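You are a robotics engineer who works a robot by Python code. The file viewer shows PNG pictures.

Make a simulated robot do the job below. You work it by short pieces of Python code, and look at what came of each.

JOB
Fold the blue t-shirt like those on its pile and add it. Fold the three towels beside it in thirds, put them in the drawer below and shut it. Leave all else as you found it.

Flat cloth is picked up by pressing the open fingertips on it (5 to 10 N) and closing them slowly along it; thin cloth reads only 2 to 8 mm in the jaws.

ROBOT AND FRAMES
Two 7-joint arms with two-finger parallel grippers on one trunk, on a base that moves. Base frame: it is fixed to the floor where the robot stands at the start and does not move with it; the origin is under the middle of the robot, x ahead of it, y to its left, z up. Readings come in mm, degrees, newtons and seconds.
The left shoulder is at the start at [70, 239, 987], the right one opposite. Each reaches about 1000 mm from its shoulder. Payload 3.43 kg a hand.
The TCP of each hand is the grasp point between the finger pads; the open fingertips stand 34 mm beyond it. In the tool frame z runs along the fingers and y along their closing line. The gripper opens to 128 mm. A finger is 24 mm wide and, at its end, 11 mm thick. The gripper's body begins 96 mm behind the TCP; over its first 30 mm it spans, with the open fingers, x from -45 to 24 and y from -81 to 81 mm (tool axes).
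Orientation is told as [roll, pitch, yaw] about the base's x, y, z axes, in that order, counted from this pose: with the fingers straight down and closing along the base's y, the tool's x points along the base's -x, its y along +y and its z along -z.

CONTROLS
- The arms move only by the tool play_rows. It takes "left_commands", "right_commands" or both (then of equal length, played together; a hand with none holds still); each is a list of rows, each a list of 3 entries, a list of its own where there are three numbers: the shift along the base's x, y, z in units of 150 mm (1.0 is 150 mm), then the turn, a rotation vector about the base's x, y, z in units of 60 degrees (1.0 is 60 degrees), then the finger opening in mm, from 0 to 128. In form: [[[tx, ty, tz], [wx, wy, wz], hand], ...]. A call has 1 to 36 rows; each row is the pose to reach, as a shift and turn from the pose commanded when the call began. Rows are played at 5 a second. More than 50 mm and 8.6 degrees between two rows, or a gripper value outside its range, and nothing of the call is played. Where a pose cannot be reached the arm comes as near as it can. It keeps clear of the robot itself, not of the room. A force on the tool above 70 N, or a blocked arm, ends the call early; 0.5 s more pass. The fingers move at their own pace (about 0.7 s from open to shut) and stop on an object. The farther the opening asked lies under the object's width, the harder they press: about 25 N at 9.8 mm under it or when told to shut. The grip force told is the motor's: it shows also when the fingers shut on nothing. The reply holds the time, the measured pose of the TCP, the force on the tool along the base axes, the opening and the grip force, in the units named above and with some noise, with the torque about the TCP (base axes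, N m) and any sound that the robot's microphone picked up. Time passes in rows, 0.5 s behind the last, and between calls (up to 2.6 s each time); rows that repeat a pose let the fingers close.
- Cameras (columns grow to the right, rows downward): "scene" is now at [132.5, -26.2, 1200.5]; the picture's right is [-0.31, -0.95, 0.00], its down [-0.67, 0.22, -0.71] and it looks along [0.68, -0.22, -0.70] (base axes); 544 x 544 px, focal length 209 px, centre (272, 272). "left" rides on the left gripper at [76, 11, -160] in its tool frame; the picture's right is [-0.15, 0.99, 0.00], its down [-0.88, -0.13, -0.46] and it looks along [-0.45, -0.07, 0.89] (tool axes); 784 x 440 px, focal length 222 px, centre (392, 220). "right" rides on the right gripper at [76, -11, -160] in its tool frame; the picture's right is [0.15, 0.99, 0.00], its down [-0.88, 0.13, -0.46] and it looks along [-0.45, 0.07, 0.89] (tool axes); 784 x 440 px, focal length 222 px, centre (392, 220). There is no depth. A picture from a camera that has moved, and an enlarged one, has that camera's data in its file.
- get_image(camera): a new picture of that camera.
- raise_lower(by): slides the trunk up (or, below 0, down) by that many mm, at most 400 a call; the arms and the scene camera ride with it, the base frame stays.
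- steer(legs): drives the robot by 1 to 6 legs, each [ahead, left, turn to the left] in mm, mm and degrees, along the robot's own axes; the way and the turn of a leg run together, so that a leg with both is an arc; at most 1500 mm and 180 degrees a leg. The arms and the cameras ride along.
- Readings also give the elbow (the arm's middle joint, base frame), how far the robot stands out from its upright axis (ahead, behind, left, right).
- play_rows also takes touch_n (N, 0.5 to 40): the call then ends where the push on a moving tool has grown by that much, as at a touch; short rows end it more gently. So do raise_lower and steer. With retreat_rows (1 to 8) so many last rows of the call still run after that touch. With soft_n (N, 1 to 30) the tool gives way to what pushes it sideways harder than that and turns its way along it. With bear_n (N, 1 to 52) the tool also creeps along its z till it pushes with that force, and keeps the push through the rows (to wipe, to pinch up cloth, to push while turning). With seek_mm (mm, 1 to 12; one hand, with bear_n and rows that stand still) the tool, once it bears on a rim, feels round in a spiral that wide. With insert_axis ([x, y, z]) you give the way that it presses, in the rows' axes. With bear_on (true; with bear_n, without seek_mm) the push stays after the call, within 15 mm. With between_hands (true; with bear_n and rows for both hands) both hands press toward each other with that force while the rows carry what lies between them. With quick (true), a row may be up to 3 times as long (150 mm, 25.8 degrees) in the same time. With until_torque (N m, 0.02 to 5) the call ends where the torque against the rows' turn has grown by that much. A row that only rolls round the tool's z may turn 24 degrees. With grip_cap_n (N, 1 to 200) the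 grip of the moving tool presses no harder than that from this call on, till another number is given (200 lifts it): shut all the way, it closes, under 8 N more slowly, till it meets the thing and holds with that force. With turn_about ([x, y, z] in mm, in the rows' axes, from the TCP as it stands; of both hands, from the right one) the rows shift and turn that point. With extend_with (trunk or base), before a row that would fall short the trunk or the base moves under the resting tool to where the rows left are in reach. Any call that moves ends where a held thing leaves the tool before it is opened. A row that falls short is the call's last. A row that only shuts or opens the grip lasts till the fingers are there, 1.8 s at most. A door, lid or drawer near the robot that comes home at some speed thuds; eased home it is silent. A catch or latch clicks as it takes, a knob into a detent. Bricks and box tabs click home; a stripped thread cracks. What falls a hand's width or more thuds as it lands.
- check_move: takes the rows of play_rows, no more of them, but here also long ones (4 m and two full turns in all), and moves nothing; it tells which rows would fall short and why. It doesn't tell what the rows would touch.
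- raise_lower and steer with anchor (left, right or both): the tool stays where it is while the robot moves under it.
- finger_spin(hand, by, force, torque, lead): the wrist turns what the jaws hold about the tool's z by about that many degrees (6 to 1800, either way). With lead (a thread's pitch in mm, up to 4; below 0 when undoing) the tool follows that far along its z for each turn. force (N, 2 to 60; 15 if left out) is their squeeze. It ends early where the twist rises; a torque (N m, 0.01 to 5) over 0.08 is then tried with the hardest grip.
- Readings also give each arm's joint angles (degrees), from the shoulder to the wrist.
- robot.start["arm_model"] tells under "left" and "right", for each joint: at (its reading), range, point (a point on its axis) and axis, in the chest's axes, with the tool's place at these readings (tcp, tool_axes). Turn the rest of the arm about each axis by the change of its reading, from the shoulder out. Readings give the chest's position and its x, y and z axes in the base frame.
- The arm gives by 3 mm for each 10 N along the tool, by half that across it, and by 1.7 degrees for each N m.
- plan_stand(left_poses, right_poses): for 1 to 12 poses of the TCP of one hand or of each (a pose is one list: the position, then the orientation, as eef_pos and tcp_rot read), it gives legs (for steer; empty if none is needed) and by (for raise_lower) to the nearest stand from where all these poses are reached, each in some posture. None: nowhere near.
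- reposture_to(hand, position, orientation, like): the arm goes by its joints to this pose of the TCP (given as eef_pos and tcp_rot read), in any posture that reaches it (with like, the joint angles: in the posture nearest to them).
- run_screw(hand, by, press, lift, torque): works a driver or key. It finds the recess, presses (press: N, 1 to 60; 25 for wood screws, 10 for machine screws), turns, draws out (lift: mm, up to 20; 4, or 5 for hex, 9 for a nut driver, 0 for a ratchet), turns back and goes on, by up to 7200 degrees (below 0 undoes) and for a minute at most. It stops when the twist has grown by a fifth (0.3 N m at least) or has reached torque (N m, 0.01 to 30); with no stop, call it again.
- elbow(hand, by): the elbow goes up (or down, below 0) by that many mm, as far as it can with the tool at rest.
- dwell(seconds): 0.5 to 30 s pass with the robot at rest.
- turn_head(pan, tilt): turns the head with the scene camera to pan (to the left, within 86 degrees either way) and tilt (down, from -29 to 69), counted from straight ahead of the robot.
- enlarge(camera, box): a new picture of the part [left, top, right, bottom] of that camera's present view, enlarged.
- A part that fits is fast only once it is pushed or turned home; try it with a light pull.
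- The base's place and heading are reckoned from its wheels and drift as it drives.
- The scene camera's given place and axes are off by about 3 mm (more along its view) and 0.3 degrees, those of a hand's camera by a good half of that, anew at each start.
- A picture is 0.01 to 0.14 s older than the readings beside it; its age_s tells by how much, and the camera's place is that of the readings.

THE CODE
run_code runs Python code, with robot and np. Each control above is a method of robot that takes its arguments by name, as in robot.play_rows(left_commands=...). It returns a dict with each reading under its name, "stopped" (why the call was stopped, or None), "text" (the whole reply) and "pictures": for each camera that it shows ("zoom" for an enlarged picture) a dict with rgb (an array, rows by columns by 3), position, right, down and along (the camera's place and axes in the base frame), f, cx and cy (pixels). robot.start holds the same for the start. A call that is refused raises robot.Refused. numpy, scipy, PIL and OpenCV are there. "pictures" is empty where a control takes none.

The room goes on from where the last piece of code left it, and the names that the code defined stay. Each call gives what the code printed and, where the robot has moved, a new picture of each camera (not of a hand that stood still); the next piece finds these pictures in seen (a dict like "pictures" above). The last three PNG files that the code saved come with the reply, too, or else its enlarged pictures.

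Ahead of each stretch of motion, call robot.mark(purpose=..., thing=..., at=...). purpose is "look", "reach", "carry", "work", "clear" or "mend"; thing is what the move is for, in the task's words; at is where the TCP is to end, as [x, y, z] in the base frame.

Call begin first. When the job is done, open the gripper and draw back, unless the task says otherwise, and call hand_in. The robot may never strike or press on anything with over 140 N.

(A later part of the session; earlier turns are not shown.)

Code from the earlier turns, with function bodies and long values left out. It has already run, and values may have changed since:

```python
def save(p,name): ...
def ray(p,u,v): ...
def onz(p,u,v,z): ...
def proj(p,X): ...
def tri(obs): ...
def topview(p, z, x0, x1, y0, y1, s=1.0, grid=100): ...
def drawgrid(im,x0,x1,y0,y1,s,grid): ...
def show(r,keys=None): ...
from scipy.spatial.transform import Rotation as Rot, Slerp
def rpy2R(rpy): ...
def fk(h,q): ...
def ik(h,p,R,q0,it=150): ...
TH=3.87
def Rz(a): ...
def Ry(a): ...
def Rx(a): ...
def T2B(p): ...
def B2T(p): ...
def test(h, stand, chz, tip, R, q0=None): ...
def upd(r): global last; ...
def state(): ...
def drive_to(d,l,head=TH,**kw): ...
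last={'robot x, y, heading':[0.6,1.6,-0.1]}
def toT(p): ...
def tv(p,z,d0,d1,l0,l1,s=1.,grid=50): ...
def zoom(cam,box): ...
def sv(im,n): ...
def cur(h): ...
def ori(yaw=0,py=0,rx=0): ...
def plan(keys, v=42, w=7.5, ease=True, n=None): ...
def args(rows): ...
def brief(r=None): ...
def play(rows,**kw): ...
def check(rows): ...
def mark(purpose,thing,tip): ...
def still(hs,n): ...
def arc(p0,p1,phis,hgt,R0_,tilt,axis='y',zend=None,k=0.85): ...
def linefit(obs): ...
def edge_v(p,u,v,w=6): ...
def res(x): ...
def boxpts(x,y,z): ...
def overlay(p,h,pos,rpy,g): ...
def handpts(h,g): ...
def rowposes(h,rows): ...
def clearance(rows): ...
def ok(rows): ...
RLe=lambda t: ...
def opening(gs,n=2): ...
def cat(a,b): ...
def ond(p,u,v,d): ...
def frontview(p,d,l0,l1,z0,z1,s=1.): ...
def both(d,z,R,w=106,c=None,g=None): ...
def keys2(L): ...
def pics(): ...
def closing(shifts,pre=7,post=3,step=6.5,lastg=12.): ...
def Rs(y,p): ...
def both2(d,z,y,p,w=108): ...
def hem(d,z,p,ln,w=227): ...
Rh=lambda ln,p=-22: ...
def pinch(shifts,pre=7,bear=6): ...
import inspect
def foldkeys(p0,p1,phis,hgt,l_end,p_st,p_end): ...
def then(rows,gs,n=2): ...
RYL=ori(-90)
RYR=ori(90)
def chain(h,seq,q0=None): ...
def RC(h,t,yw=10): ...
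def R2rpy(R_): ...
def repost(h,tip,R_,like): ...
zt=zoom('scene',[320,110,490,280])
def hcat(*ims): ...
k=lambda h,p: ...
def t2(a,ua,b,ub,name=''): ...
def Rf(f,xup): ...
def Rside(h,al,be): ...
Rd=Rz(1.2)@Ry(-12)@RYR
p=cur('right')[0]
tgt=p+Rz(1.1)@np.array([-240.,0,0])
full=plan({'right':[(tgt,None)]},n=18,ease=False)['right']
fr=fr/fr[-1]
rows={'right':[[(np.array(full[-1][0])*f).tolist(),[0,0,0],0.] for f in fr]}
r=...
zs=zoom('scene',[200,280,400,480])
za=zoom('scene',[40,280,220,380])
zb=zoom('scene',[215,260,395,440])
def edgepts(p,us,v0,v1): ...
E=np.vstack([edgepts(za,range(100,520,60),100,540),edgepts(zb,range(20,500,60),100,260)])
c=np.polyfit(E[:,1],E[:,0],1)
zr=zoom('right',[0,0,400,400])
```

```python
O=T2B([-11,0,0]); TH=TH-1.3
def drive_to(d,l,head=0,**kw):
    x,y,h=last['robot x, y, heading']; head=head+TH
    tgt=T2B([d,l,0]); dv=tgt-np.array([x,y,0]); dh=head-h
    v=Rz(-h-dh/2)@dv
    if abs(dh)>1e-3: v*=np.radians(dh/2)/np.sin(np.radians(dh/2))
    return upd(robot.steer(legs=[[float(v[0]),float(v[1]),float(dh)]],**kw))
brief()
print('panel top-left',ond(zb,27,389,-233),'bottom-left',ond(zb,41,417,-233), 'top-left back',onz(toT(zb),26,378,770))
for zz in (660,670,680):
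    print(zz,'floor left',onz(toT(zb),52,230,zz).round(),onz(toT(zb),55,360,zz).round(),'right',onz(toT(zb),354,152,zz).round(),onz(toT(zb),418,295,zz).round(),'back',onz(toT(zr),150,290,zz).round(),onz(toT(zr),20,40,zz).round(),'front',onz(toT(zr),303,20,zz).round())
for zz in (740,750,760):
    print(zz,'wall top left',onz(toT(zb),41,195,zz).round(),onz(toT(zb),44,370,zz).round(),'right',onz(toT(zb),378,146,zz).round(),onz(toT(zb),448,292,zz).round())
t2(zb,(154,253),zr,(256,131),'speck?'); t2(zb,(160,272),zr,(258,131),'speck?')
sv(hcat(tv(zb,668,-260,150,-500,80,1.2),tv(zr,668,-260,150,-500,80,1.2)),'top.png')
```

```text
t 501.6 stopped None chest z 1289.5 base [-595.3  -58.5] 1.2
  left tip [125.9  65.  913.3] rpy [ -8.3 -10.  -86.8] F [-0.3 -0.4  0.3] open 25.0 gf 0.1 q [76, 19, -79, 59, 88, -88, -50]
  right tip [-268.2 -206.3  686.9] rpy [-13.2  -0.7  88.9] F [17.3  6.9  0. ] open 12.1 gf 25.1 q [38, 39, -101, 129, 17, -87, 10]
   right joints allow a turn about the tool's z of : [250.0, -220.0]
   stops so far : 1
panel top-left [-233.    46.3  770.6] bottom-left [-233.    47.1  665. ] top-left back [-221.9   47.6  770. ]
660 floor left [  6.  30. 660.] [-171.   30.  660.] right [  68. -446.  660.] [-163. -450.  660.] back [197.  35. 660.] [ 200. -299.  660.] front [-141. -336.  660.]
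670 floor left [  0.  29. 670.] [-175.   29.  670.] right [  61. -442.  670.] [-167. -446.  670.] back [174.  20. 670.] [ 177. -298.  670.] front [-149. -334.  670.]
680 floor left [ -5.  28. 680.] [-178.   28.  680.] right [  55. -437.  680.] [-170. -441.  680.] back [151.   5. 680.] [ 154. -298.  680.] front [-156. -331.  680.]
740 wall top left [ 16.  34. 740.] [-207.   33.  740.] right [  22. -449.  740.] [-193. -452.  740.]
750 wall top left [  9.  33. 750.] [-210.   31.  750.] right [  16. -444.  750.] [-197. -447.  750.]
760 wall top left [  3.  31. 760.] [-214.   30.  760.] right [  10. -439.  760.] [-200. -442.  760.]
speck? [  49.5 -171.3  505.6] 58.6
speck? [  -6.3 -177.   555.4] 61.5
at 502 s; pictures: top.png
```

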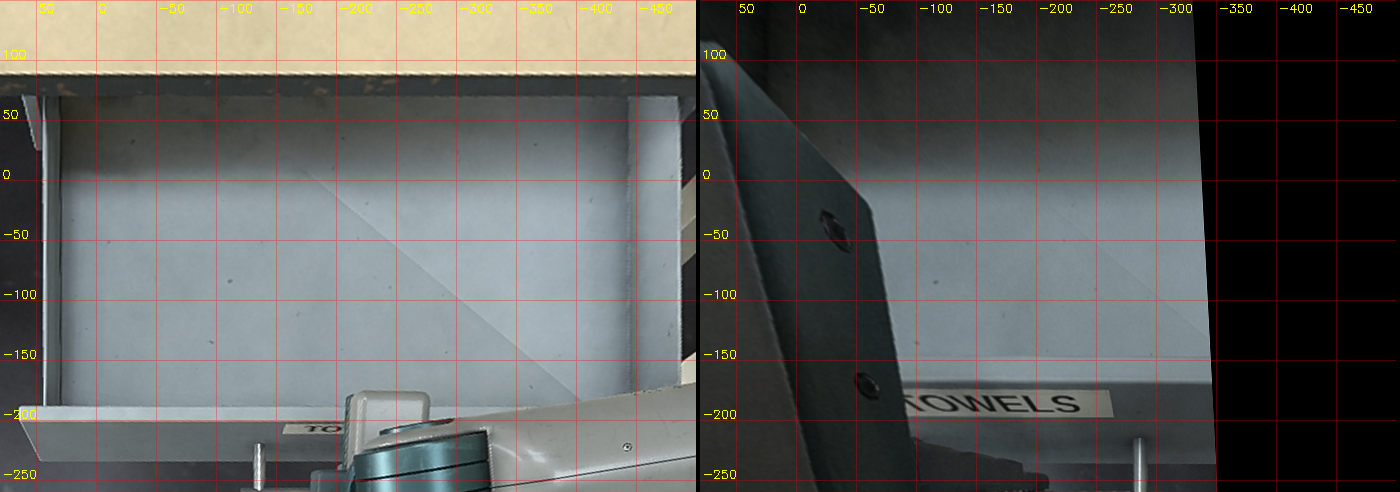

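```python
p,R_=cur('right')
mark('work','drawer',p+[-48,0,0])
rows=plan({'right':[(p+[-49,1.5,0],None)]},v=12)
if ok(rows): r=play(rows)
p,R_=cur('right')
mark('clear','drawer',p+[-20,0,130])
rows=cat(opening({'right':30},1),plan({'right':[(p+[-10,0,50],None,32),(p+[-18,0,125],None,36)]},v=36))
for x in rows['right'][1:]: x[2]=max(x[2],31.)
if ok(rows): r=play(rows)
```

```text
6 rows: every row is in reach
  right max d -224.0 min z 684.0 body min z 774.0 post [np.float64(878.0)]
t 503.1 stopped None chest z 1289.5 base [-595.3  -58.5] 1.2
  left tip [125.7  64.8 913.5] rpy [ -8.3 -10.  -86.8] F [-0.4  0.  -0.1] open 25.0 gf 0.1 q [76, 19, -79, 59, 88, -88, -50]
  right tip [-317.1 -206.2  686.9] rpy [-13.3  -0.6  88.9] F [17.5  3.2  0.2] open 12.1 gf 25.2 q [33, 39, -103, 133, 11, -91, 13]
   right joints allow a turn about the tool's z of : [250.0, -220.0]
   stops so far : 1
7 rows: right hand would fall short: row 5, 6, 7 (row 5: joint 4 at its end (1 is at the shoulder); short by 29.0 mm and 0.0 degrees; the last pose is in reach with the trunk moved by 100.0 mm; with extend_with the robot looks for a place from which the rows are in reach)
  right max d -267.0 min z 681.0 body min z 771.0 post [np.float64(919.0)]
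at 503 s; pictures: scene, right
```

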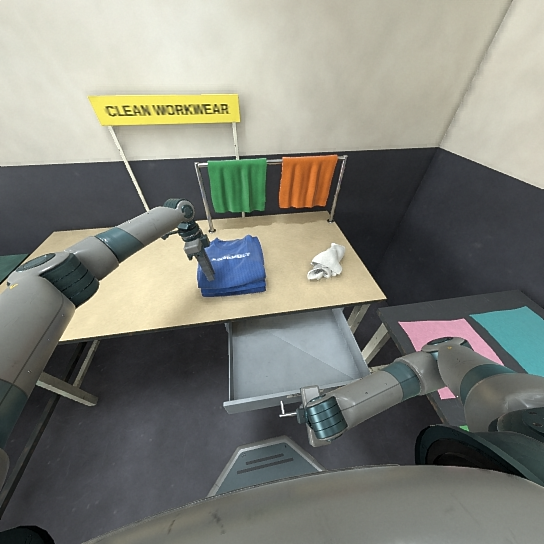

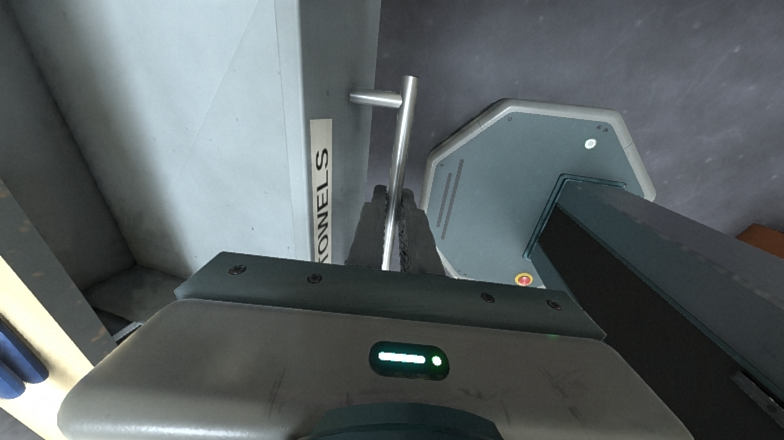

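```python
def Rhang(h,t,lean=40): return Ry(t)@Rx(-lean if h=='left' else lean)@(RYL if h=='left' else RYR)
def slerp(Ra,Rb,f): return Rot.from_rotvec(Rot.from_matrix(Rb@Ra.T).as_rotvec()*f).as_matrix()@Ra
def dense(h,st,chz,keys,q0,n=6):
    q=np.array(q0,float)
    for (pa,Ra),(pb,Rb) in zip(keys[:-1],keys[1:]):
        worst=0
        for f in np.linspace(0,1,n+1)[1:]:
            q,e,a,el=test(h,st,chz,np.array(pa)*(1-f)+np.array(pb)*f,slerp(Ra,Rb,f),q); worst=max(worst,e)
        print('   ',pb,np.round(q),worst,np.round(el))
    return q
Rg=Rside('left',38,22)
print('angle grasp->hang',np.degrees(Rot.from_matrix(Rhang('left',0)@Rg.T).as_rotvec()).round())
st=(-295,-60)
q=dense('left',st,1289,[([426,63,913],cur('left')[1]),([450,110,950],slerp(cur('left')[1],Rg,.5)),([480,120,950],Rg),([615,52,928],Rg)],last['left_joint angles'])
q=dense('left',st,1289,[([615,52,928],Rg),([520,60,1100],Ry(30)@Rg),([420,65,1280],slerp(Ry(60)@Rg,Rhang('left',-20),.3)),([300,68,1380],slerp(Ry(60)@Rg,Rhang('left',-20),.7)),([150,68,1400],Rhang('left',-20))],q)
```

```text
angle grasp->hang [-55. 113.  82.]
    [450, 110, 950] [ 78.  38. -90. 101.  50. -67. -75.] 0 [ 127.  417. 1215.]
    [480, 120, 950] [  67.   50.  -93.   95.    0.  -10. -104.] 0.2 [  51.  489. 1171.]
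    [615, 52, 928] [  71.   29.  -98.   61.    4.    3. -102.] 0 [ 146.  358. 1162.]
    [520, 60, 1100] [ 118.   26. -145.   82.   -4.   19.  -36.] 0.2 [ 137.  349. 1451.]
    [420, 65, 1280] [ 133.   25. -145.   73.   -3.   61.   20.] 0 [  82.  344. 1543.]
    [300, 68, 1380] [ 154.   35. -145.   97.   -7.   52.   70.] 0.1 [ -43.  411. 1604.]
    [150, 68, 1400] [ 168.   50. -134.  122.  -28.   48.  130.] 0.1 [-142.  496. 1569.]
at 503 s; pictures: none, as the robot has not moved
```

```python
for chz in (1289,1400):
  for lean in (30,45):
    print(chz,lean)
    Rg=Rside('left',38,30); Rn=Rhang('left',-15,lean)
    q=dense('left',(-295,-60),chz,[([480,120,950],Rg),([615,52,928],Rg),([520,60,1000],slerp(Rg,Rn,.15)),([470,65,1160],slerp(Rg,Rn,.45)),([420,68,1390],slerp(Rg,Rn,.85)),([150,68,1400],Rn)],[75,40,-85,90,70,-35,-160],n=4)
    q=dense('left',(-400,420),chz,[([45,555,1400],Rn),([305,555,1295],Rhang('left',-10,lean)),([130,555,1120],Rhang('left',-10,lean)),([-30,555,965],Rhang('left',0,lean)),([137,555,822],Rhang('left',25,lean))],q,n=4)
```

```text
1289 30
    [615, 52, 928] [  89.   21. -135.   61.   82.   10. -151.] 0.1 [ 184.  314. 1262.]
    [520, 60, 1000] [ 112.   22. -145.   92.  137.   16. -170.] 95.4 [ 161.  321. 1418.]
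    [470, 65, 1160] [ 131.   26. -145.  100.  102.  -16.  -93.] 139.0 [  91.  351. 1527.]
    [420, 68, 1390] [ 145.   22. -140.   75.  159.  -60.  -88.] 0 [  29.  325. 1605.]
    [150, 68, 1400] [ 168.   43. -133.  117.  152.  -57.  -45.] 0.2 [-135.  455. 1607.]
    [305, 555, 1295] [ 136.   26. -140.   78.  161.  -59.  -73.] 0.3 [ -41.  831. 1559.]
    [130, 555, 1120] [ 138.   41. -145.  124.  127.  -27.  -45.] 0.2 [ -83.  925. 1522.]
    [-30, 555, 965] [ 116.   47. -145.  142.   67.  -26.    7.] 14.8 [ -44.  963. 1398.]
    [137, 555, 822] [  92.   28. -139.   83.  155.  -48.  -74.] 0.2 [  60.  844. 1278.]
1289 45
    [615, 52, 928] [  89.   21. -135.   61.   82.   10. -151.] 0.1 [ 184.  314. 1262.]
    [520, 60, 1000] [ 110.   24. -145.   90.  133.   12. -170.] 52.6 [ 160.  338. 1402.]
    [470, 65, 1160] [ 128.   29. -144.   95.  139.  -17. -133.] 53.5 [  93.  370. 1509.]
    [420, 68, 1390] [ 137.   31. -131.   73.  161.  -61.  -93.] 0 [  49.  378. 1556.]
    [150, 68, 1400] [ 167.   51. -137.  120.  160.  -49.  -57.] 0 [-136.  499. 1563.]
    [305, 555, 1295] [ 128.   36. -128.   78.  162.  -58.  -77.] 0.1 [ -33.  893. 1496.]
    [130, 555, 1120] [ 132.   49. -145.  122.  150.  -24.  -75.] 0.2 [ -95.  974. 1468.]
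    [-30, 555, 965] [ 110.   59. -145.  139.   89.  -15.  -28.] 0.2 [ -98. 1019. 1344.]
    [137, 555, 822] [  82.   38. -127.   81.  158.  -49.  -82.] 0.1 [  20.  902. 1221.]
1400 30
    [615, 52, 928] [  76.   15. -136.   43.   69.   18. -138.] 0.1 [ 178.  267. 1277.]
    [520, 60, 1000] [  98.   20. -145.   83.  133.   21. -170.] 71.3 [ 184.  311. 1433.]
    [470, 65, 1160] [ 126.   19. -145.  102.  162.    5. -152.] 146.7 [ 123.  302. 1623.]
    [420, 68, 1390] [ 140.   26. -143.   87.  153.  -45.  -86.] 0 [  48.  348. 1687.]
    [150, 68, 1400] [ 166.   42. -144.  131.  145.  -38.  -46.] 0.2 [-120.  453. 1716.]
    [305, 555, 1295] [ 131.   28. -143.   86.  159.  -46.  -76.] 0.2 [ -17.  842. 1634.]
    [130, 555, 1120] [ 123.   41. -145.  124.  100.  -19.  -27.] 0.2 [ -31.  925. 1561.]
    [-30, 555, 965] [  97.   45. -144.  135.   42.  -24.   19.] 0 [ -12.  950. 1414.]
    [137, 555, 822] [  77.   24. -136.   68.  155.  -49.  -81.] 0.1 [  57.  816. 1292.]
1400 45
    [615, 52, 928] [  76.   15. -136.   43.   69.   18. -138.] 0.1 [ 178.  267. 1277.]
    [520, 60, 1000] [  97.   22. -145.   82.  128.   17. -170.] 33.6 [ 180.  325. 1421.]
    [470, 65, 1160] [ 118.   28. -145.   96.  121.   -8. -120.] 43.4 [ 129.  368. 1558.]
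    [420, 68, 1390] [ 133.   34. -135.   85.  159.  -47.  -97.] 0.2 [  62.  400. 1634.]
    [150, 68, 1400] [ 161.   53. -145.  132.  152.  -34.  -59.] 0 [-113.  513. 1649.]
    [305, 555, 1295] [ 121.   38. -132.   85.  162.  -48.  -84.] 0 [ -16.  904. 1566.]
    [130, 555, 1120] [ 117.   49. -145.  120.  147.  -14.  -83.] 0.3 [ -52.  969. 1514.]
    [-30, 555, 965] [  92.   54. -144.  129.   59.   -6.   -9.] 0.1 [ -61.  996. 1382.]
    [137, 555, 822] [  65.   33. -115.   64.  151.  -55.  -87.] 0 [   5.  868. 1228.]
at 503 s; pictures: none, as the robot has not moved
```

```python
AL,BE=38,28
RgL,RgR=Rside('left',AL,BE),Rside('right',AL,BE)
p,R_=cur('right'); pl,Rl=cur('left')
mark('clear','drawer',p+[-5,0,110])
rows=cat(opening({'right':28},1),plan({'right':[(p+[-7,0,45],Ry(-9)@RYR,30),(p+[-6,0,100],Ry(-1)@RYR,32)]},v=30))
for x in rows['right'][1:]: x[2]=max(x[2],30.)
if ok(rows):
    r=play(rows)
    mark('reach','green towel',[470,-235,955])
    p,R_=cur('right')
    rows=plan({'left':[([135,90,930],slerp(Rl,RgL,.2),28),([155,120,950],slerp(Rl,RgL,.6),34),([173,135,955],RgL,40)],
               'right':[([-230,-210,860],slerp(R_,RgR,.2),34),([-20,-215,940],slerp(R_,RgR,.6),38),([173,-215,955],RgR,40)]},v=42,w=8)
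    if ok(rows): r=play(rows)
```

```text
6 rows: every row is in reach
  right max d -244.0 min z 681.0 body min z 771.0 post [np.float64(896.0)]
t 507.2 stopped None chest z 1289.5 base [-595.3  -58.4] 1.2
  left tip [125.2  64.6 914. ] rpy [ -8.2 -10.  -86.8] F [-0.1 -0.5  0.2] open 25.0 gf 0.1 q [76, 19, -79, 59, 88, -88, -50]
  right tip [-330.5 -206.5  786.6] rpy [-0.3 -0.1 89.1] F [ 0.2  0.5 -0.5] open 30.8 gf 0.1 q [41, 39, -92, 144, 40, -100, 13]
   right joints allow a turn about the tool's z of : [180.0, -220.0]
   stops so far : 1
20 rows: right hand would fall short: row 2, 3, 4, 5, 6, 7 (row 2: joint 4 at its end (1 is at the shoulder); short by 33.0 mm and 7.0 degrees; another posture of the arm reaches the last pose; with extend_with the robot looks for a place from which the rows are in reach)
  left max d 226.0 min z 912.0 body min z 975.0 post [np.float64(383.0)]
  right max d 197.0 min z 798.0 body min z 891.0 post [np.float64(541.0)]
at 507 s; pictures: scene, right
```

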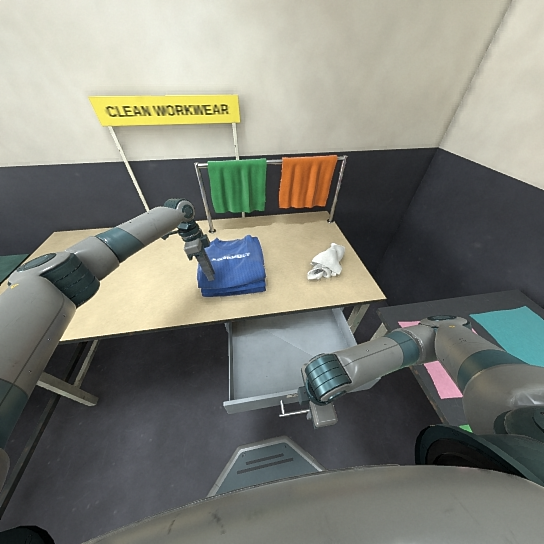

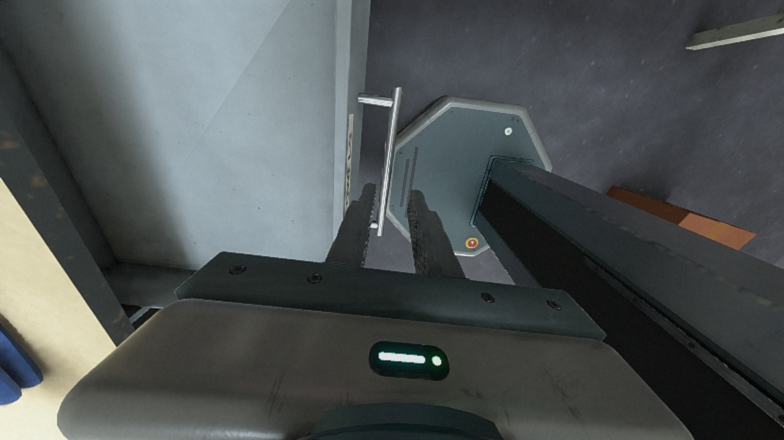

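```python
p,R_=cur('right'); pl,Rl=cur('left')
rows=plan({'left':[([130,75,920],slerp(Rl,RgL,.1),28),([140,100,938],slerp(Rl,RgL,.35),30),([160,125,952],slerp(Rl,RgL,.7),36),([173,135,955],RgL,40)],
           'right':[([-230,-208,830],slerp(R_,RgR,.04),34),([-90,-212,900],slerp(R_,RgR,.3),36),([60,-215,945],slerp(R_,RgR,.7),38),([173,-215,955],RgR,40)]},v=44,w=8.2)
if ok(rows):
    r=play(rows)
    r=drive_to(-300,-62); brief(r)
P=pics()
```

```text
21 rows: every row is in reach
  left max d 228.0 min z 910.0 body min z 975.0 post [np.float64(382.0)]
  right max d 197.0 min z 795.0 body min z 889.0 post [np.float64(541.0)]
t 512.8 stopped None chest z 1288.9 base [-595.3  -58.4] 1.2
  left tip [172.5 135.6 955.6] rpy [ -0.2  61.9 141.9] F [ 0.4 -1.3  0. ] open 39.8 gf 0.1 q [76, 50, -102, 97, 25, -12, -123]
  right tip [ 173.1 -215.5  955.3] rpy [   0.2   62.3 -141.9] F [-1.4  2.   1.1] open 39.8 gf 0.1 q [80, 49, -108, 100, 4, -16, -98]
   left joints allow a turn about the tool's z of : [150.0, -360.0]
   right joints allow a turn about the tool's z of : [360.0, -140.0]
   stops so far : 1
t 515.7 stopped None chest z 1288.9 base [-296.4  -65.8] -0.3
  left tip [477.5 112.9 954.4] rpy [  0.   61.8 140.6] F [ 0.5 -1.2 -0.1] open 39.8 gf 0.0 q [76, 50, -102, 97, 25, -12, -123]
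  right tip [ 469.7 -237.7  954.2] rpy [   0.1   62.2 -143.3] F [-1.7  1.7  1.5] open 39.8 gf 0.1 q [80, 49, -108, 100, 4, -16, -98]
   stops so far : 1
at 516 s; pictures: scene, right, left
```

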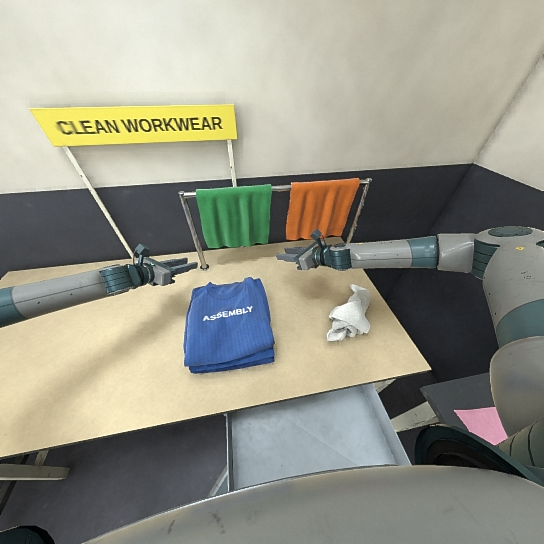

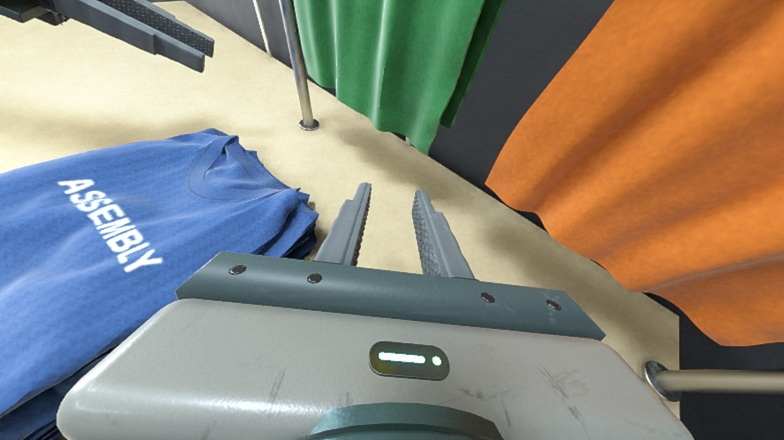

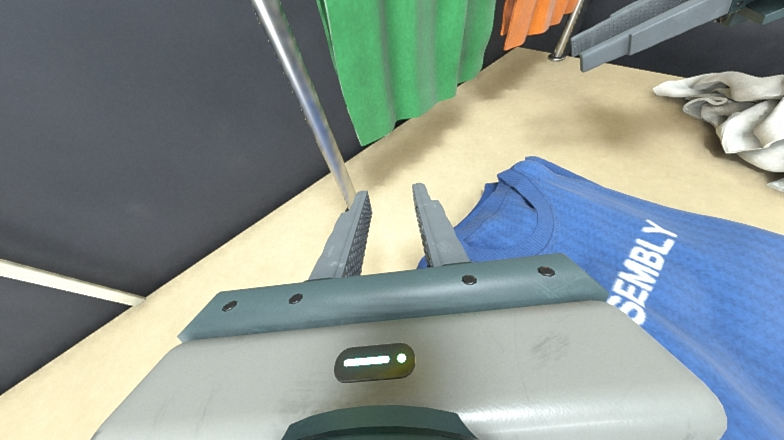

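```python
zl=zoom('left',[270,0,590,180]); zr=zoom('right',[250,0,570,180]); zs=zoom('scene',[170,170,290,290])
save(zl,'zl.png'); save(zr,'zr.png'); save(zs,'zs.png')
```

```text
at 516 s; pictures: zl.png, zr.png, zs.png
```

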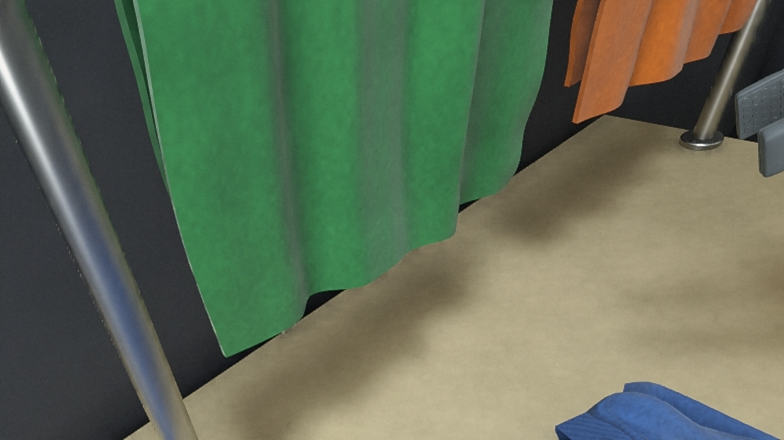

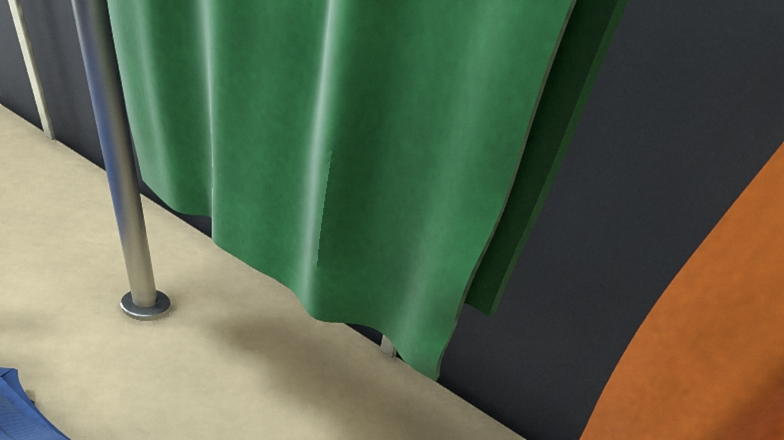

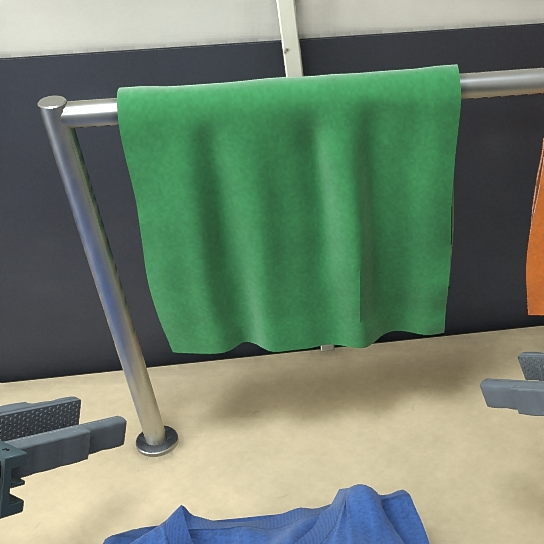

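```python
def t3(name,*obs_):
    p,e=tri([(toT(a),u,v) for a,u,v in obs_]); print(name,p.round(1),np.round(e,1)); return p
gl=t3('green L',(zl,226,356),(zr,142,179),(zs,173,352)); t3('green L',(zl,226,356),(zr,142,179)); t3('green L',(zl,226,356),(zs,173,352))
gr=t3('green R',(zr,437,380),(zs,444,333)); t3('green R',(zr,437,380),(zl,503,189))
t3('post foot',(zr,145,303),(zs,156,441)); print(onz(toT(zr),145,305,803), onz(toT(zs),156,441,803))
print('post top',ond(zs,52,103,617))
for zz in (915,925,935): print(zz,'back R corner',onz(toT(zr),492,315,zz).round())
for dd in (625,635,645): print(dd,'back R corner',ond(zr,492,315,dd).round(),'edge',ond(zr,625,0,dd).round(),' back L edge',ond(zl,116,0,dd).round(),ond(zl,163,185,dd).round())
for dd in (595,605,615): print(dd,'front R edge',ond(zr,463,305,dd).round(),ond(zr,500,220,dd).round(),'scene',ond(zs,447,300,dd).round(),ond(zs,450,260,dd).round(),' front L',ond(zl,185,250,dd).round(),ond(zs,160,315,dd).round())
t3('orange L',(zl,575,122),(zs,528,314),(P['right'],486,183)); t3('right post foot',(zl,701,140),(P['right'],657,378))
t3('orange backL',(zl,567,86),(zt,240,284))
```

```text
green L [598.9  63.7 925.7] [2.8 2.4 4.1]
green L [598.8  60.5 925.1] [0.5 0.5]
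green L [589.5  66.  933.5] [0.2 0.2]
green R [ 608.7 -198.7  906.1] [0.3 0.3]
green R [ 599.  -202.5  912.1] [1.1 1.1]
post foot [615.4 112.8 797.9] [1.2 1.2]
[607.7 102.  803. ] [611.5 111.9 803. ]
post top [ 617.   111.  1168.9]
915 back R corner [ 682. -190.  915.]
925 back R corner [ 665. -196.  925.]
935 back R corner [ 648. -202.  935.]
625 back R corner [ 625. -211.  949.] edge [ 625. -215. 1076.]  back L edge [ 625.   49. 1069.] [ 625.   53. 1006.]
635 back R corner [ 635. -207.  943.] edge [ 635. -211. 1074.]  back L edge [ 635.   44. 1067.] [ 635.   48. 1002.]
645 back R corner [ 645. -203.  937.] edge [ 645. -208. 1073.]  back L edge [ 645.   39. 1065.] [645.  43. 998.]
595 front R edge [ 595. -205.  964.] [ 595. -209. 1006.] scene [ 595. -200.  957.] [ 595. -203. 1002.]  front L [595.  68. 990.] [595.  70. 974.]
605 front R edge [ 605. -201.  958.] [ 605. -205. 1002.] scene [ 605. -202.  950.] [ 605. -205.  995.]  front L [605.  63. 985.] [605.  71. 967.]
615 front R edge [ 615. -197.  952.] [ 615. -201.  998.] scene [ 615. -203.  942.] [ 615. -207.  989.]  front L [615.  58. 980.] [615.  73. 960.]
orange L [ 598.4 -287.1  925.7] [1.4 3.8 3. ]
right post foot [ 599.7 -603.8  807.8] [1. 1.]
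orange backL [ 586.5 -242.   962. ] [0.3 0.3]
at 516 s; pictures: none, as the robot has not moved
```

```python
mark('reach','green towel',[604,-176,922])
rows=plan({'left':[([520,100,948],RgL,38),([568,70,938],RgL,38)],'right':[([520,-232,940],RgR,38),([568,-211,925],RgR,38)]},v=28)
if ok(rows): r=play(rows)
P=pics()
zl=zoom('left',[270,70,510,250]); zr=zoom('right',[290,70,530,250]); zs=zoom('scene',[180,215,300,285])
save(zl,'zl.png'); save(zr,'zr.png'); save(zs,'zs.png')
```

```text
6 rows: every row is in reach
  left max d 591.0 min z 927.0 body min z 958.0 post [np.float64(30.0)]
  right max d 591.0 min z 914.0 body min z 945.0 post [np.float64(303.0)]
t 517.9 stopped None chest z 1288.9 base [-296.4  -65.8] -0.3
  left tip [567.3  70.3 939. ] rpy [ -0.4  62.3 141.6] F [ 0.6 -0.6 -0.2] open 37.1 gf 0.1 q [79, 36, -107, 77, 28, -6, -120]
  right tip [ 567.4 -211.2  925.6] rpy [   0.    62.2 -142.2] F [-1.1  1.6  1. ] open 39.8 gf 0.1 q [79, 36, -110, 75, 6, -3, -96]
   left joints allow a turn about the tool's z of : [170.0, -360.0]
   right joints allow a turn about the tool's z of : [360.0, -180.0]
   stops so far : 1
at 518 s; pictures: scene, right, left, zl.png, zr.png, zs.png
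```

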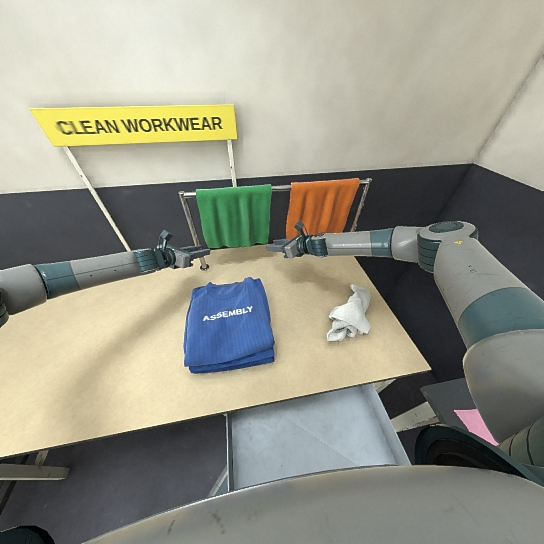

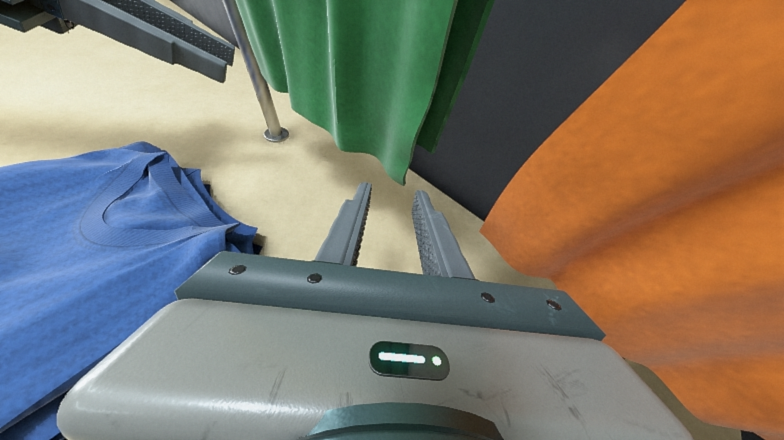

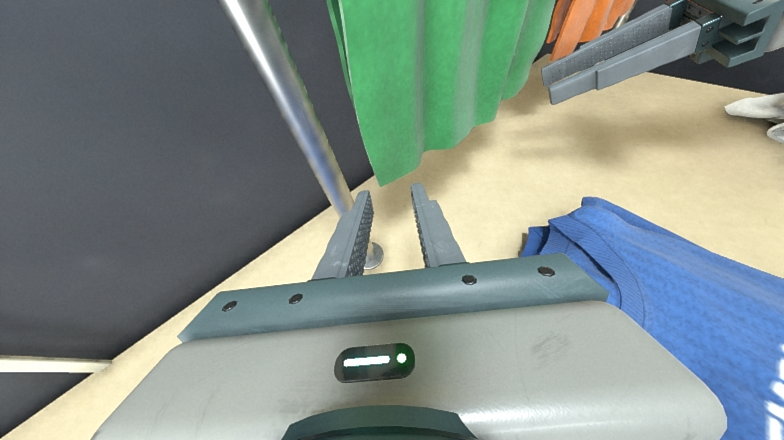

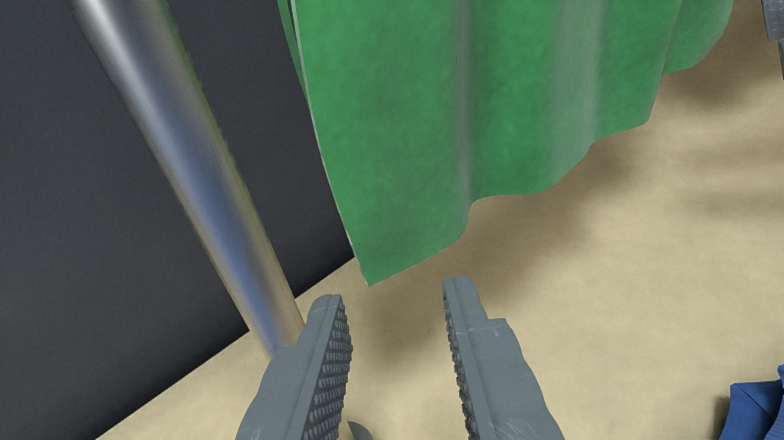

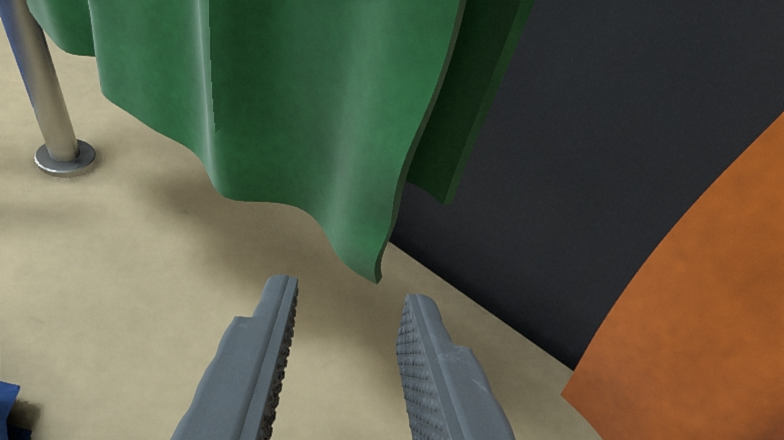

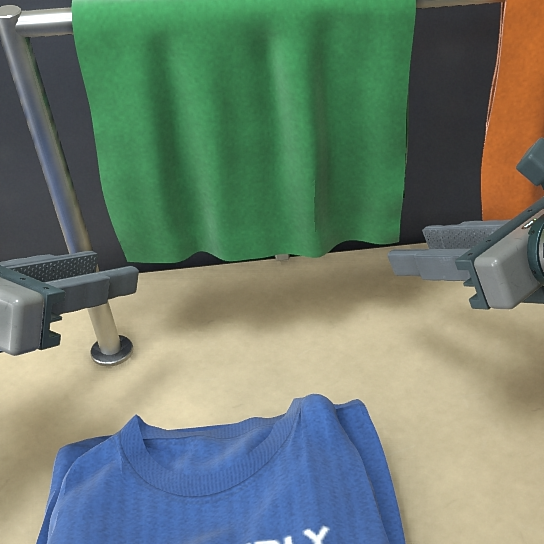

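```python
def proj(p,X):
    q=toT(p); v=np.array(X,float)-q['position']; zc=v@q['along']
    return np.array([q['cx']+q['f']*(v@q['right'])/zc,q['cy']+q['f']*(v@q['down'])/zc])
print(proj(zl,[598.8,60.5,925]),proj(zr,[599,-202.5,912]))
gr=t3('R',(zr,378,282),(zl,700,63)); t3('R',(zr,378,282),(zs,401,243)); gl=t3('L',(zl,369,285),(zs,128,262))
for h,z_,uv in (('left',zl,(369,285)),('right',zr,(378,282)),('right',zr,(381,250)),('right',zr,(446,203)),('left',zl,(352,245))):
    p,R_=cur(h)
    for dd in (595,602,635):
        X=ond(z_,*uv,dd); print(h,uv,X.round(),'tool',(R_.T@(X-p)).round())
p,R_=cur('left'); X=onz(toT(P['left']),369,256,803); print('post foot',X, ond(zl,300,315,600), ond(zl,250,335,620), ond(zl,235,170,600))
```

```text
[369.6 285.4] [376.9 286.2]
R [ 599.  -201.3  910.8] [2.5 2.5]
R [ 603.1 -200.2  909.8] [0.1 0.1]
L [590.7  65.4 933.4] [1.1 1.1]
left (369, 285) [595.  63. 930.] tool [  4. -11.  28.]
left (369, 285) [602.  59. 922.] tool [  1. -12.  38.]
left (369, 285) [635.  40. 883.] tool [-16. -18.  90.]
right (378, 282) [ 595. -205.  919.] tool [ 6. 12. 26.]
right (378, 282) [ 602. -201.  911.] tool [ 3. 13. 37.]
right (378, 282) [ 635. -182.  873.] tool [-13.  18.  88.]
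right (381, 250) [ 595. -203.  936.] tool [22. 10. 19.]
right (381, 250) [ 602. -198.  929.] tool [19. 11. 30.]
right (381, 250) [ 635. -179.  894.] tool [ 6. 16. 79.]
right (446, 203) [ 595. -223.  971.] tool [47. 26. -8.]
right (446, 203) [ 602. -220.  966.] tool [46. 28.  1.]
right (446, 203) [ 635. -205.  940.] tool [39. 36. 44.]
left (352, 245) [595.  66. 955.] tool [ 25. -14.  14.]
left (352, 245) [602.  62. 948.] tool [ 23. -15.  25.]
left (352, 245) [635.  44. 915.] tool [ 11. -21.  73.]
post foot [609.3 103.3 803. ] [600.   94.9 934.7] [620.  112.6 921.2] [ 600.    95.6 1003.4]
at 518 s; pictures: none, as the robot has not moved
```

```python
rows=plan({'left':[([602,44,937],RgL,38),([605,36,936],RgL,30)],'right':[([602,-185,923],RgR,39.8),([605,-177,922],RgR,30)]},v=15)
rows=then(then(rows,20,1),0,3)
if ok(rows): r=play(rows)
```

```text
10 rows: every row is in reach
  left max d 625.0 min z 925.0 body min z 956.0 post [np.float64(26.0)]
  right max d 626.0 min z 911.0 body min z 942.0 post [np.float64(267.0)]
t 525.5 stopped None chest z 1288.9 base [-296.3  -65.8] -0.3
  left tip [604.9  36.8 935.9] rpy [  0.6  61.6 142.8] F [ 0.4 -0.7 -0.3] open 3.1 gf 8.2 q [82, 28, -113, 67, 32, -2, -117]
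  right tip [ 605.3 -176.5  922.1] rpy [  -0.1   61.8 -142.1] F [-1.1  1.5  1.4] open 3.1 gf 24.9 q [80, 28, -112, 65, 7, 0, -94]
   left_mean force : [0.42, -0.82, -0.12]
   right_mean force : [-1.44, 1.35, 1.39]
   left joints allow a turn about the tool's z of : [190.0, -360.0]
   right joints allow a turn about the tool's z of : [330.0, -160.0]
   stops so far : 1
at 526 s; pictures: scene, right, left
```

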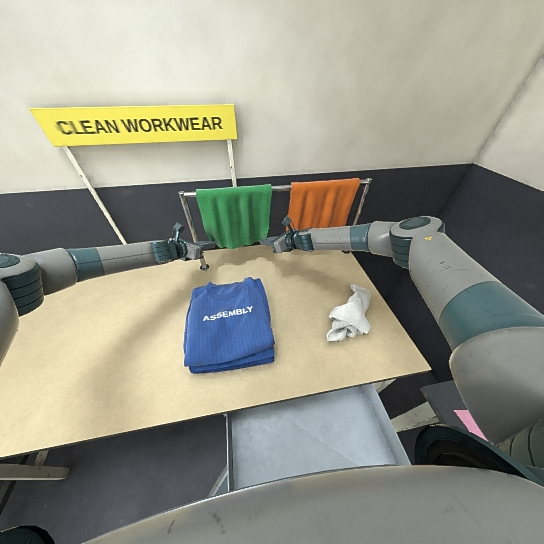

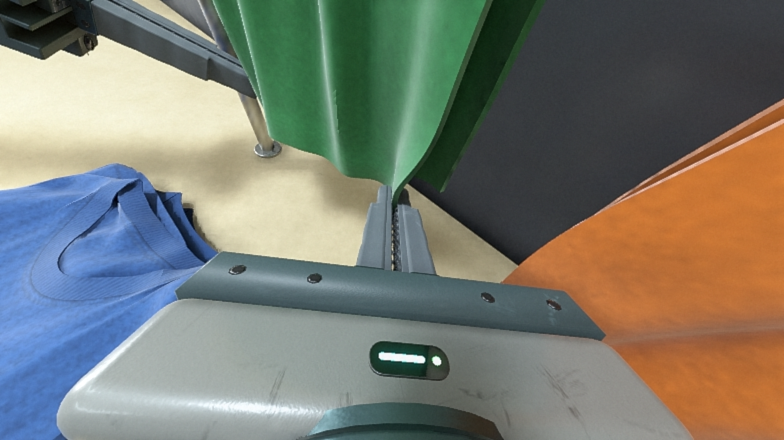

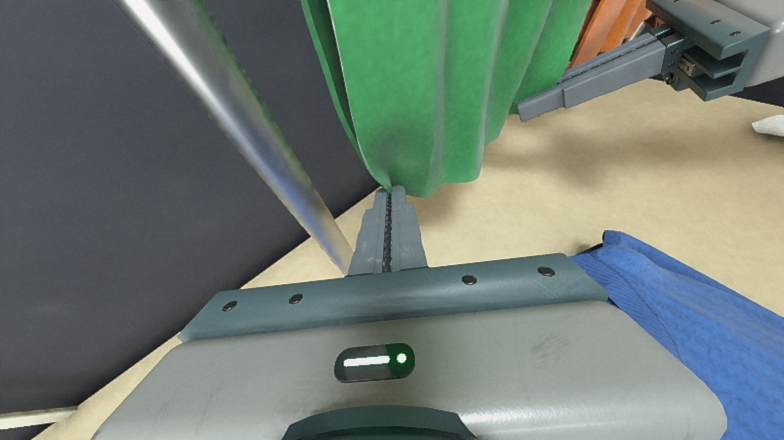

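```python
zl=zoom('left',[330,150,450,250]); zr=zoom('right',[335,150,455,250]); zs=zoom('scene',[190,220,290,275])
save(zl,'zl.png'); save(zr,'zr.png'); save(zs,'zs.png')
```

```text
at 526 s; pictures: zl.png, zr.png, zs.png
```

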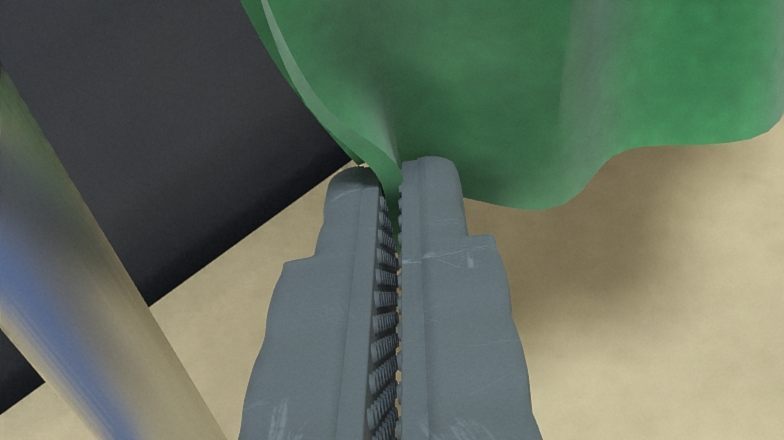

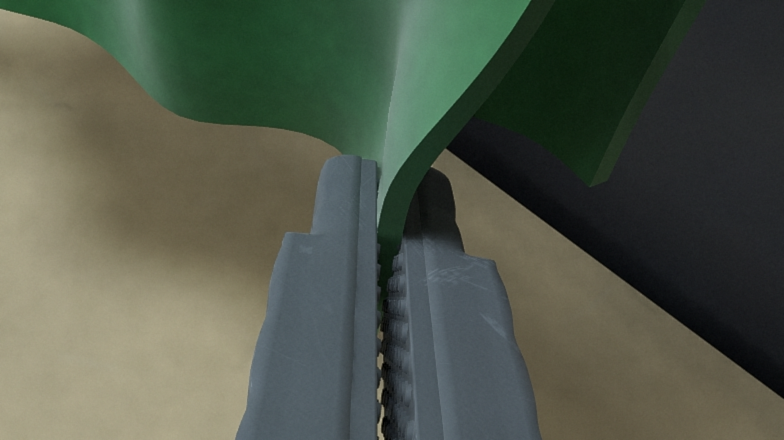

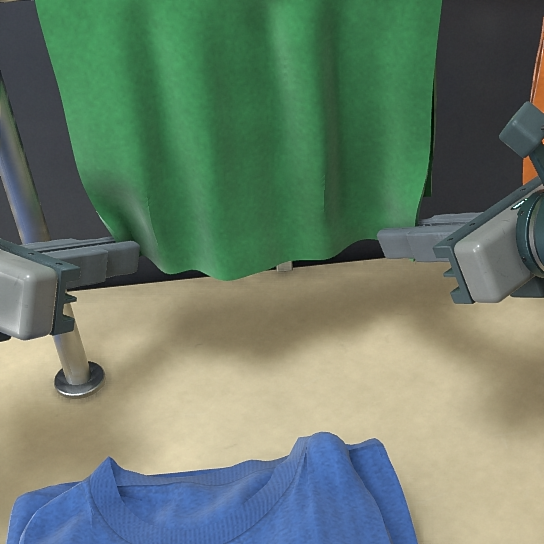

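```python
def Rc(h,lean=42,pitch=0): return Ry(pitch)@Rh(-lean if h=='left' else lean,0)
def pulloff(lc,half=125,dr=0):
    K={}
    for h,s in (('left',1),('right',-1)):
        p,R_=cur(h); Rn=Rc(h,45,-5); w0=abs(p[1]-lc)
        K[h]=[([p[0]-40,lc+s*(w0+4),p[2]+8],R_),([495+dr,lc+s*(w0+10),1005],slerp(R_,Rn,.25)),([455+dr,lc+s*(half-4),1150],slerp(R_,Rn,.6)),([430+dr,lc+s*half,1300],slerp(R_,Rn,.9)),([370+dr,lc+s*half,1410],Rn),([200+dr,lc+s*half,1450],Rn)]
    return K
mark('carry','green towel',[200,-70,1450])
rows=plan(pulloff(-70),v=36,w=7)
print(ok(rows))
```

```text
23 rows: every row is in reach
  left max d 597.0 min z 928.0 body min z 959.0 post [np.float64(66.0)]
  right max d 598.0 min z 914.0 body min z 945.0 post [np.float64(281.0)]
True
at 526 s; pictures: scene
```

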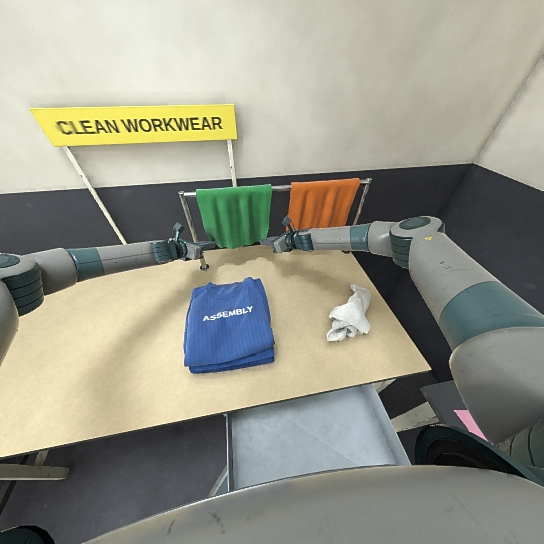

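```python
r=play(rows)
```

```text
t 531.7 stopped None chest z 1288.4 base [-296.3  -65.8] -0.3
  left tip [ 200.4   54.6 1450.4] rpy [  45.2    5.  -180. ] F [ 0.6 -4.4  0.1] open 3.1 gf 8.5 q [150, 48, -118, 101, -22, 66, 43]
  right tip [ 200.8 -194.8 1450.3] rpy [ -45.2    5.1 -179.8] F [ 0.3  3.7 -0.8] open 3.1 gf 25.3 q [150, 48, -119, 100, -21, 67, 41]
   left joints allow a turn about the tool's z of : [250.0, -150.0]
   right joints allow a turn about the tool's z of : [150.0, -240.0]
   stops so far : 1
at 532 s; pictures: scene, right, left
```

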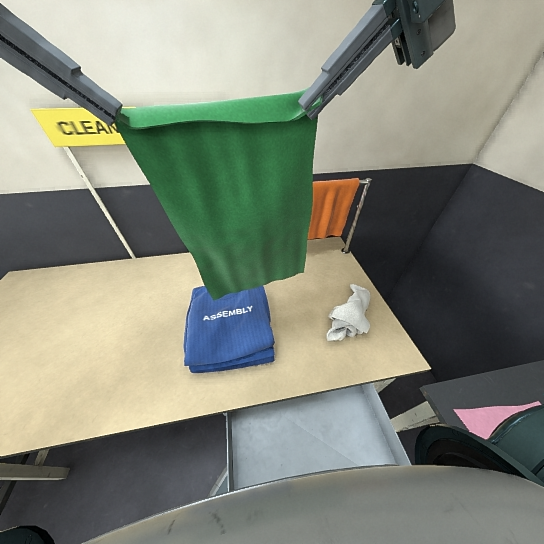

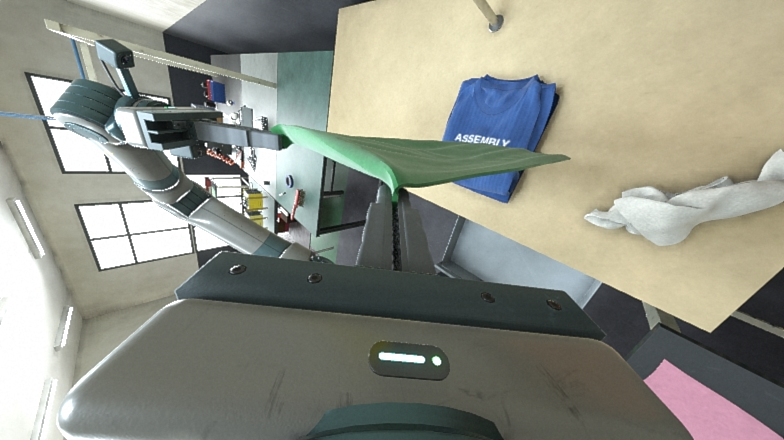

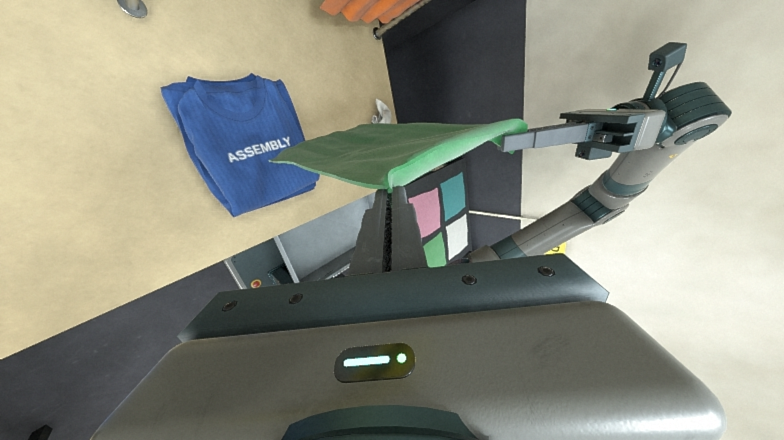

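```python
pl,pr=cur('left')[0],cur('right')[0]
rows=plan({'left':[(pl+[-40,-3.5,-25],None)],'right':[(pr+[-40,3.5,-25],None)]},v=20)
if ok(rows): r=play(rows)
mark('carry','green towel',[50,420,1425])
r=drive_to(-400,424); brief(r)
P=pics()
zs=zoom('scene',[80,80,340,340]); save(zs,'zs.png')
```

```text
4 rows: every row is in reach
  left max d 279.0 min z 1417.0 body min z 1455.0 post [None]
  right max d 280.0 min z 1416.0 body min z 1455.0 post [None]
t 537.2 stopped None chest z 1288.8 base [-296.3  -65.8] -0.3
  left tip [ 160.4   51.3 1425. ] rpy [  45.2    5.1 -179.9] F [ 0.8 -1.4 -0.2] open 3.1 gf 8.4 q [150, 52, -115, 111, -26, 62, 49]
  right tip [ 160.7 -191.8 1425.6] rpy [ -45.2    5.3 -179.9] F [-0.   1.2 -0.7] open 3.1 gf 24.8 q [151, 52, -117, 110, -24, 63, 47]
   left joints allow a turn about the tool's z of : [260.0, -150.0]
   right joints allow a turn about the tool's z of : [150.0, -260.0]
   stops so far : 1
t 541.0 stopped None chest z 1288.8 base [-401.2  420. ] 0.0
  left tip [  55.7  538.3 1424.8] rpy [  45.2    5.1 -179.7] F [ 0.3 -1.4 -0.2] open 3.1 gf 8.3 q [150, 52, -115, 111, -25, 62, 49]
  right tip [  56.6  295.3 1425.3] rpy [ -45.1    5.3 -179.6] F [-0.3  1.1 -1.1] open 3.1 gf 25.2 q [151, 52, -117, 110, -24, 63, 47]
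   stops so far : 1
at 543 s; pictures: scene, right, left, zs.png
```

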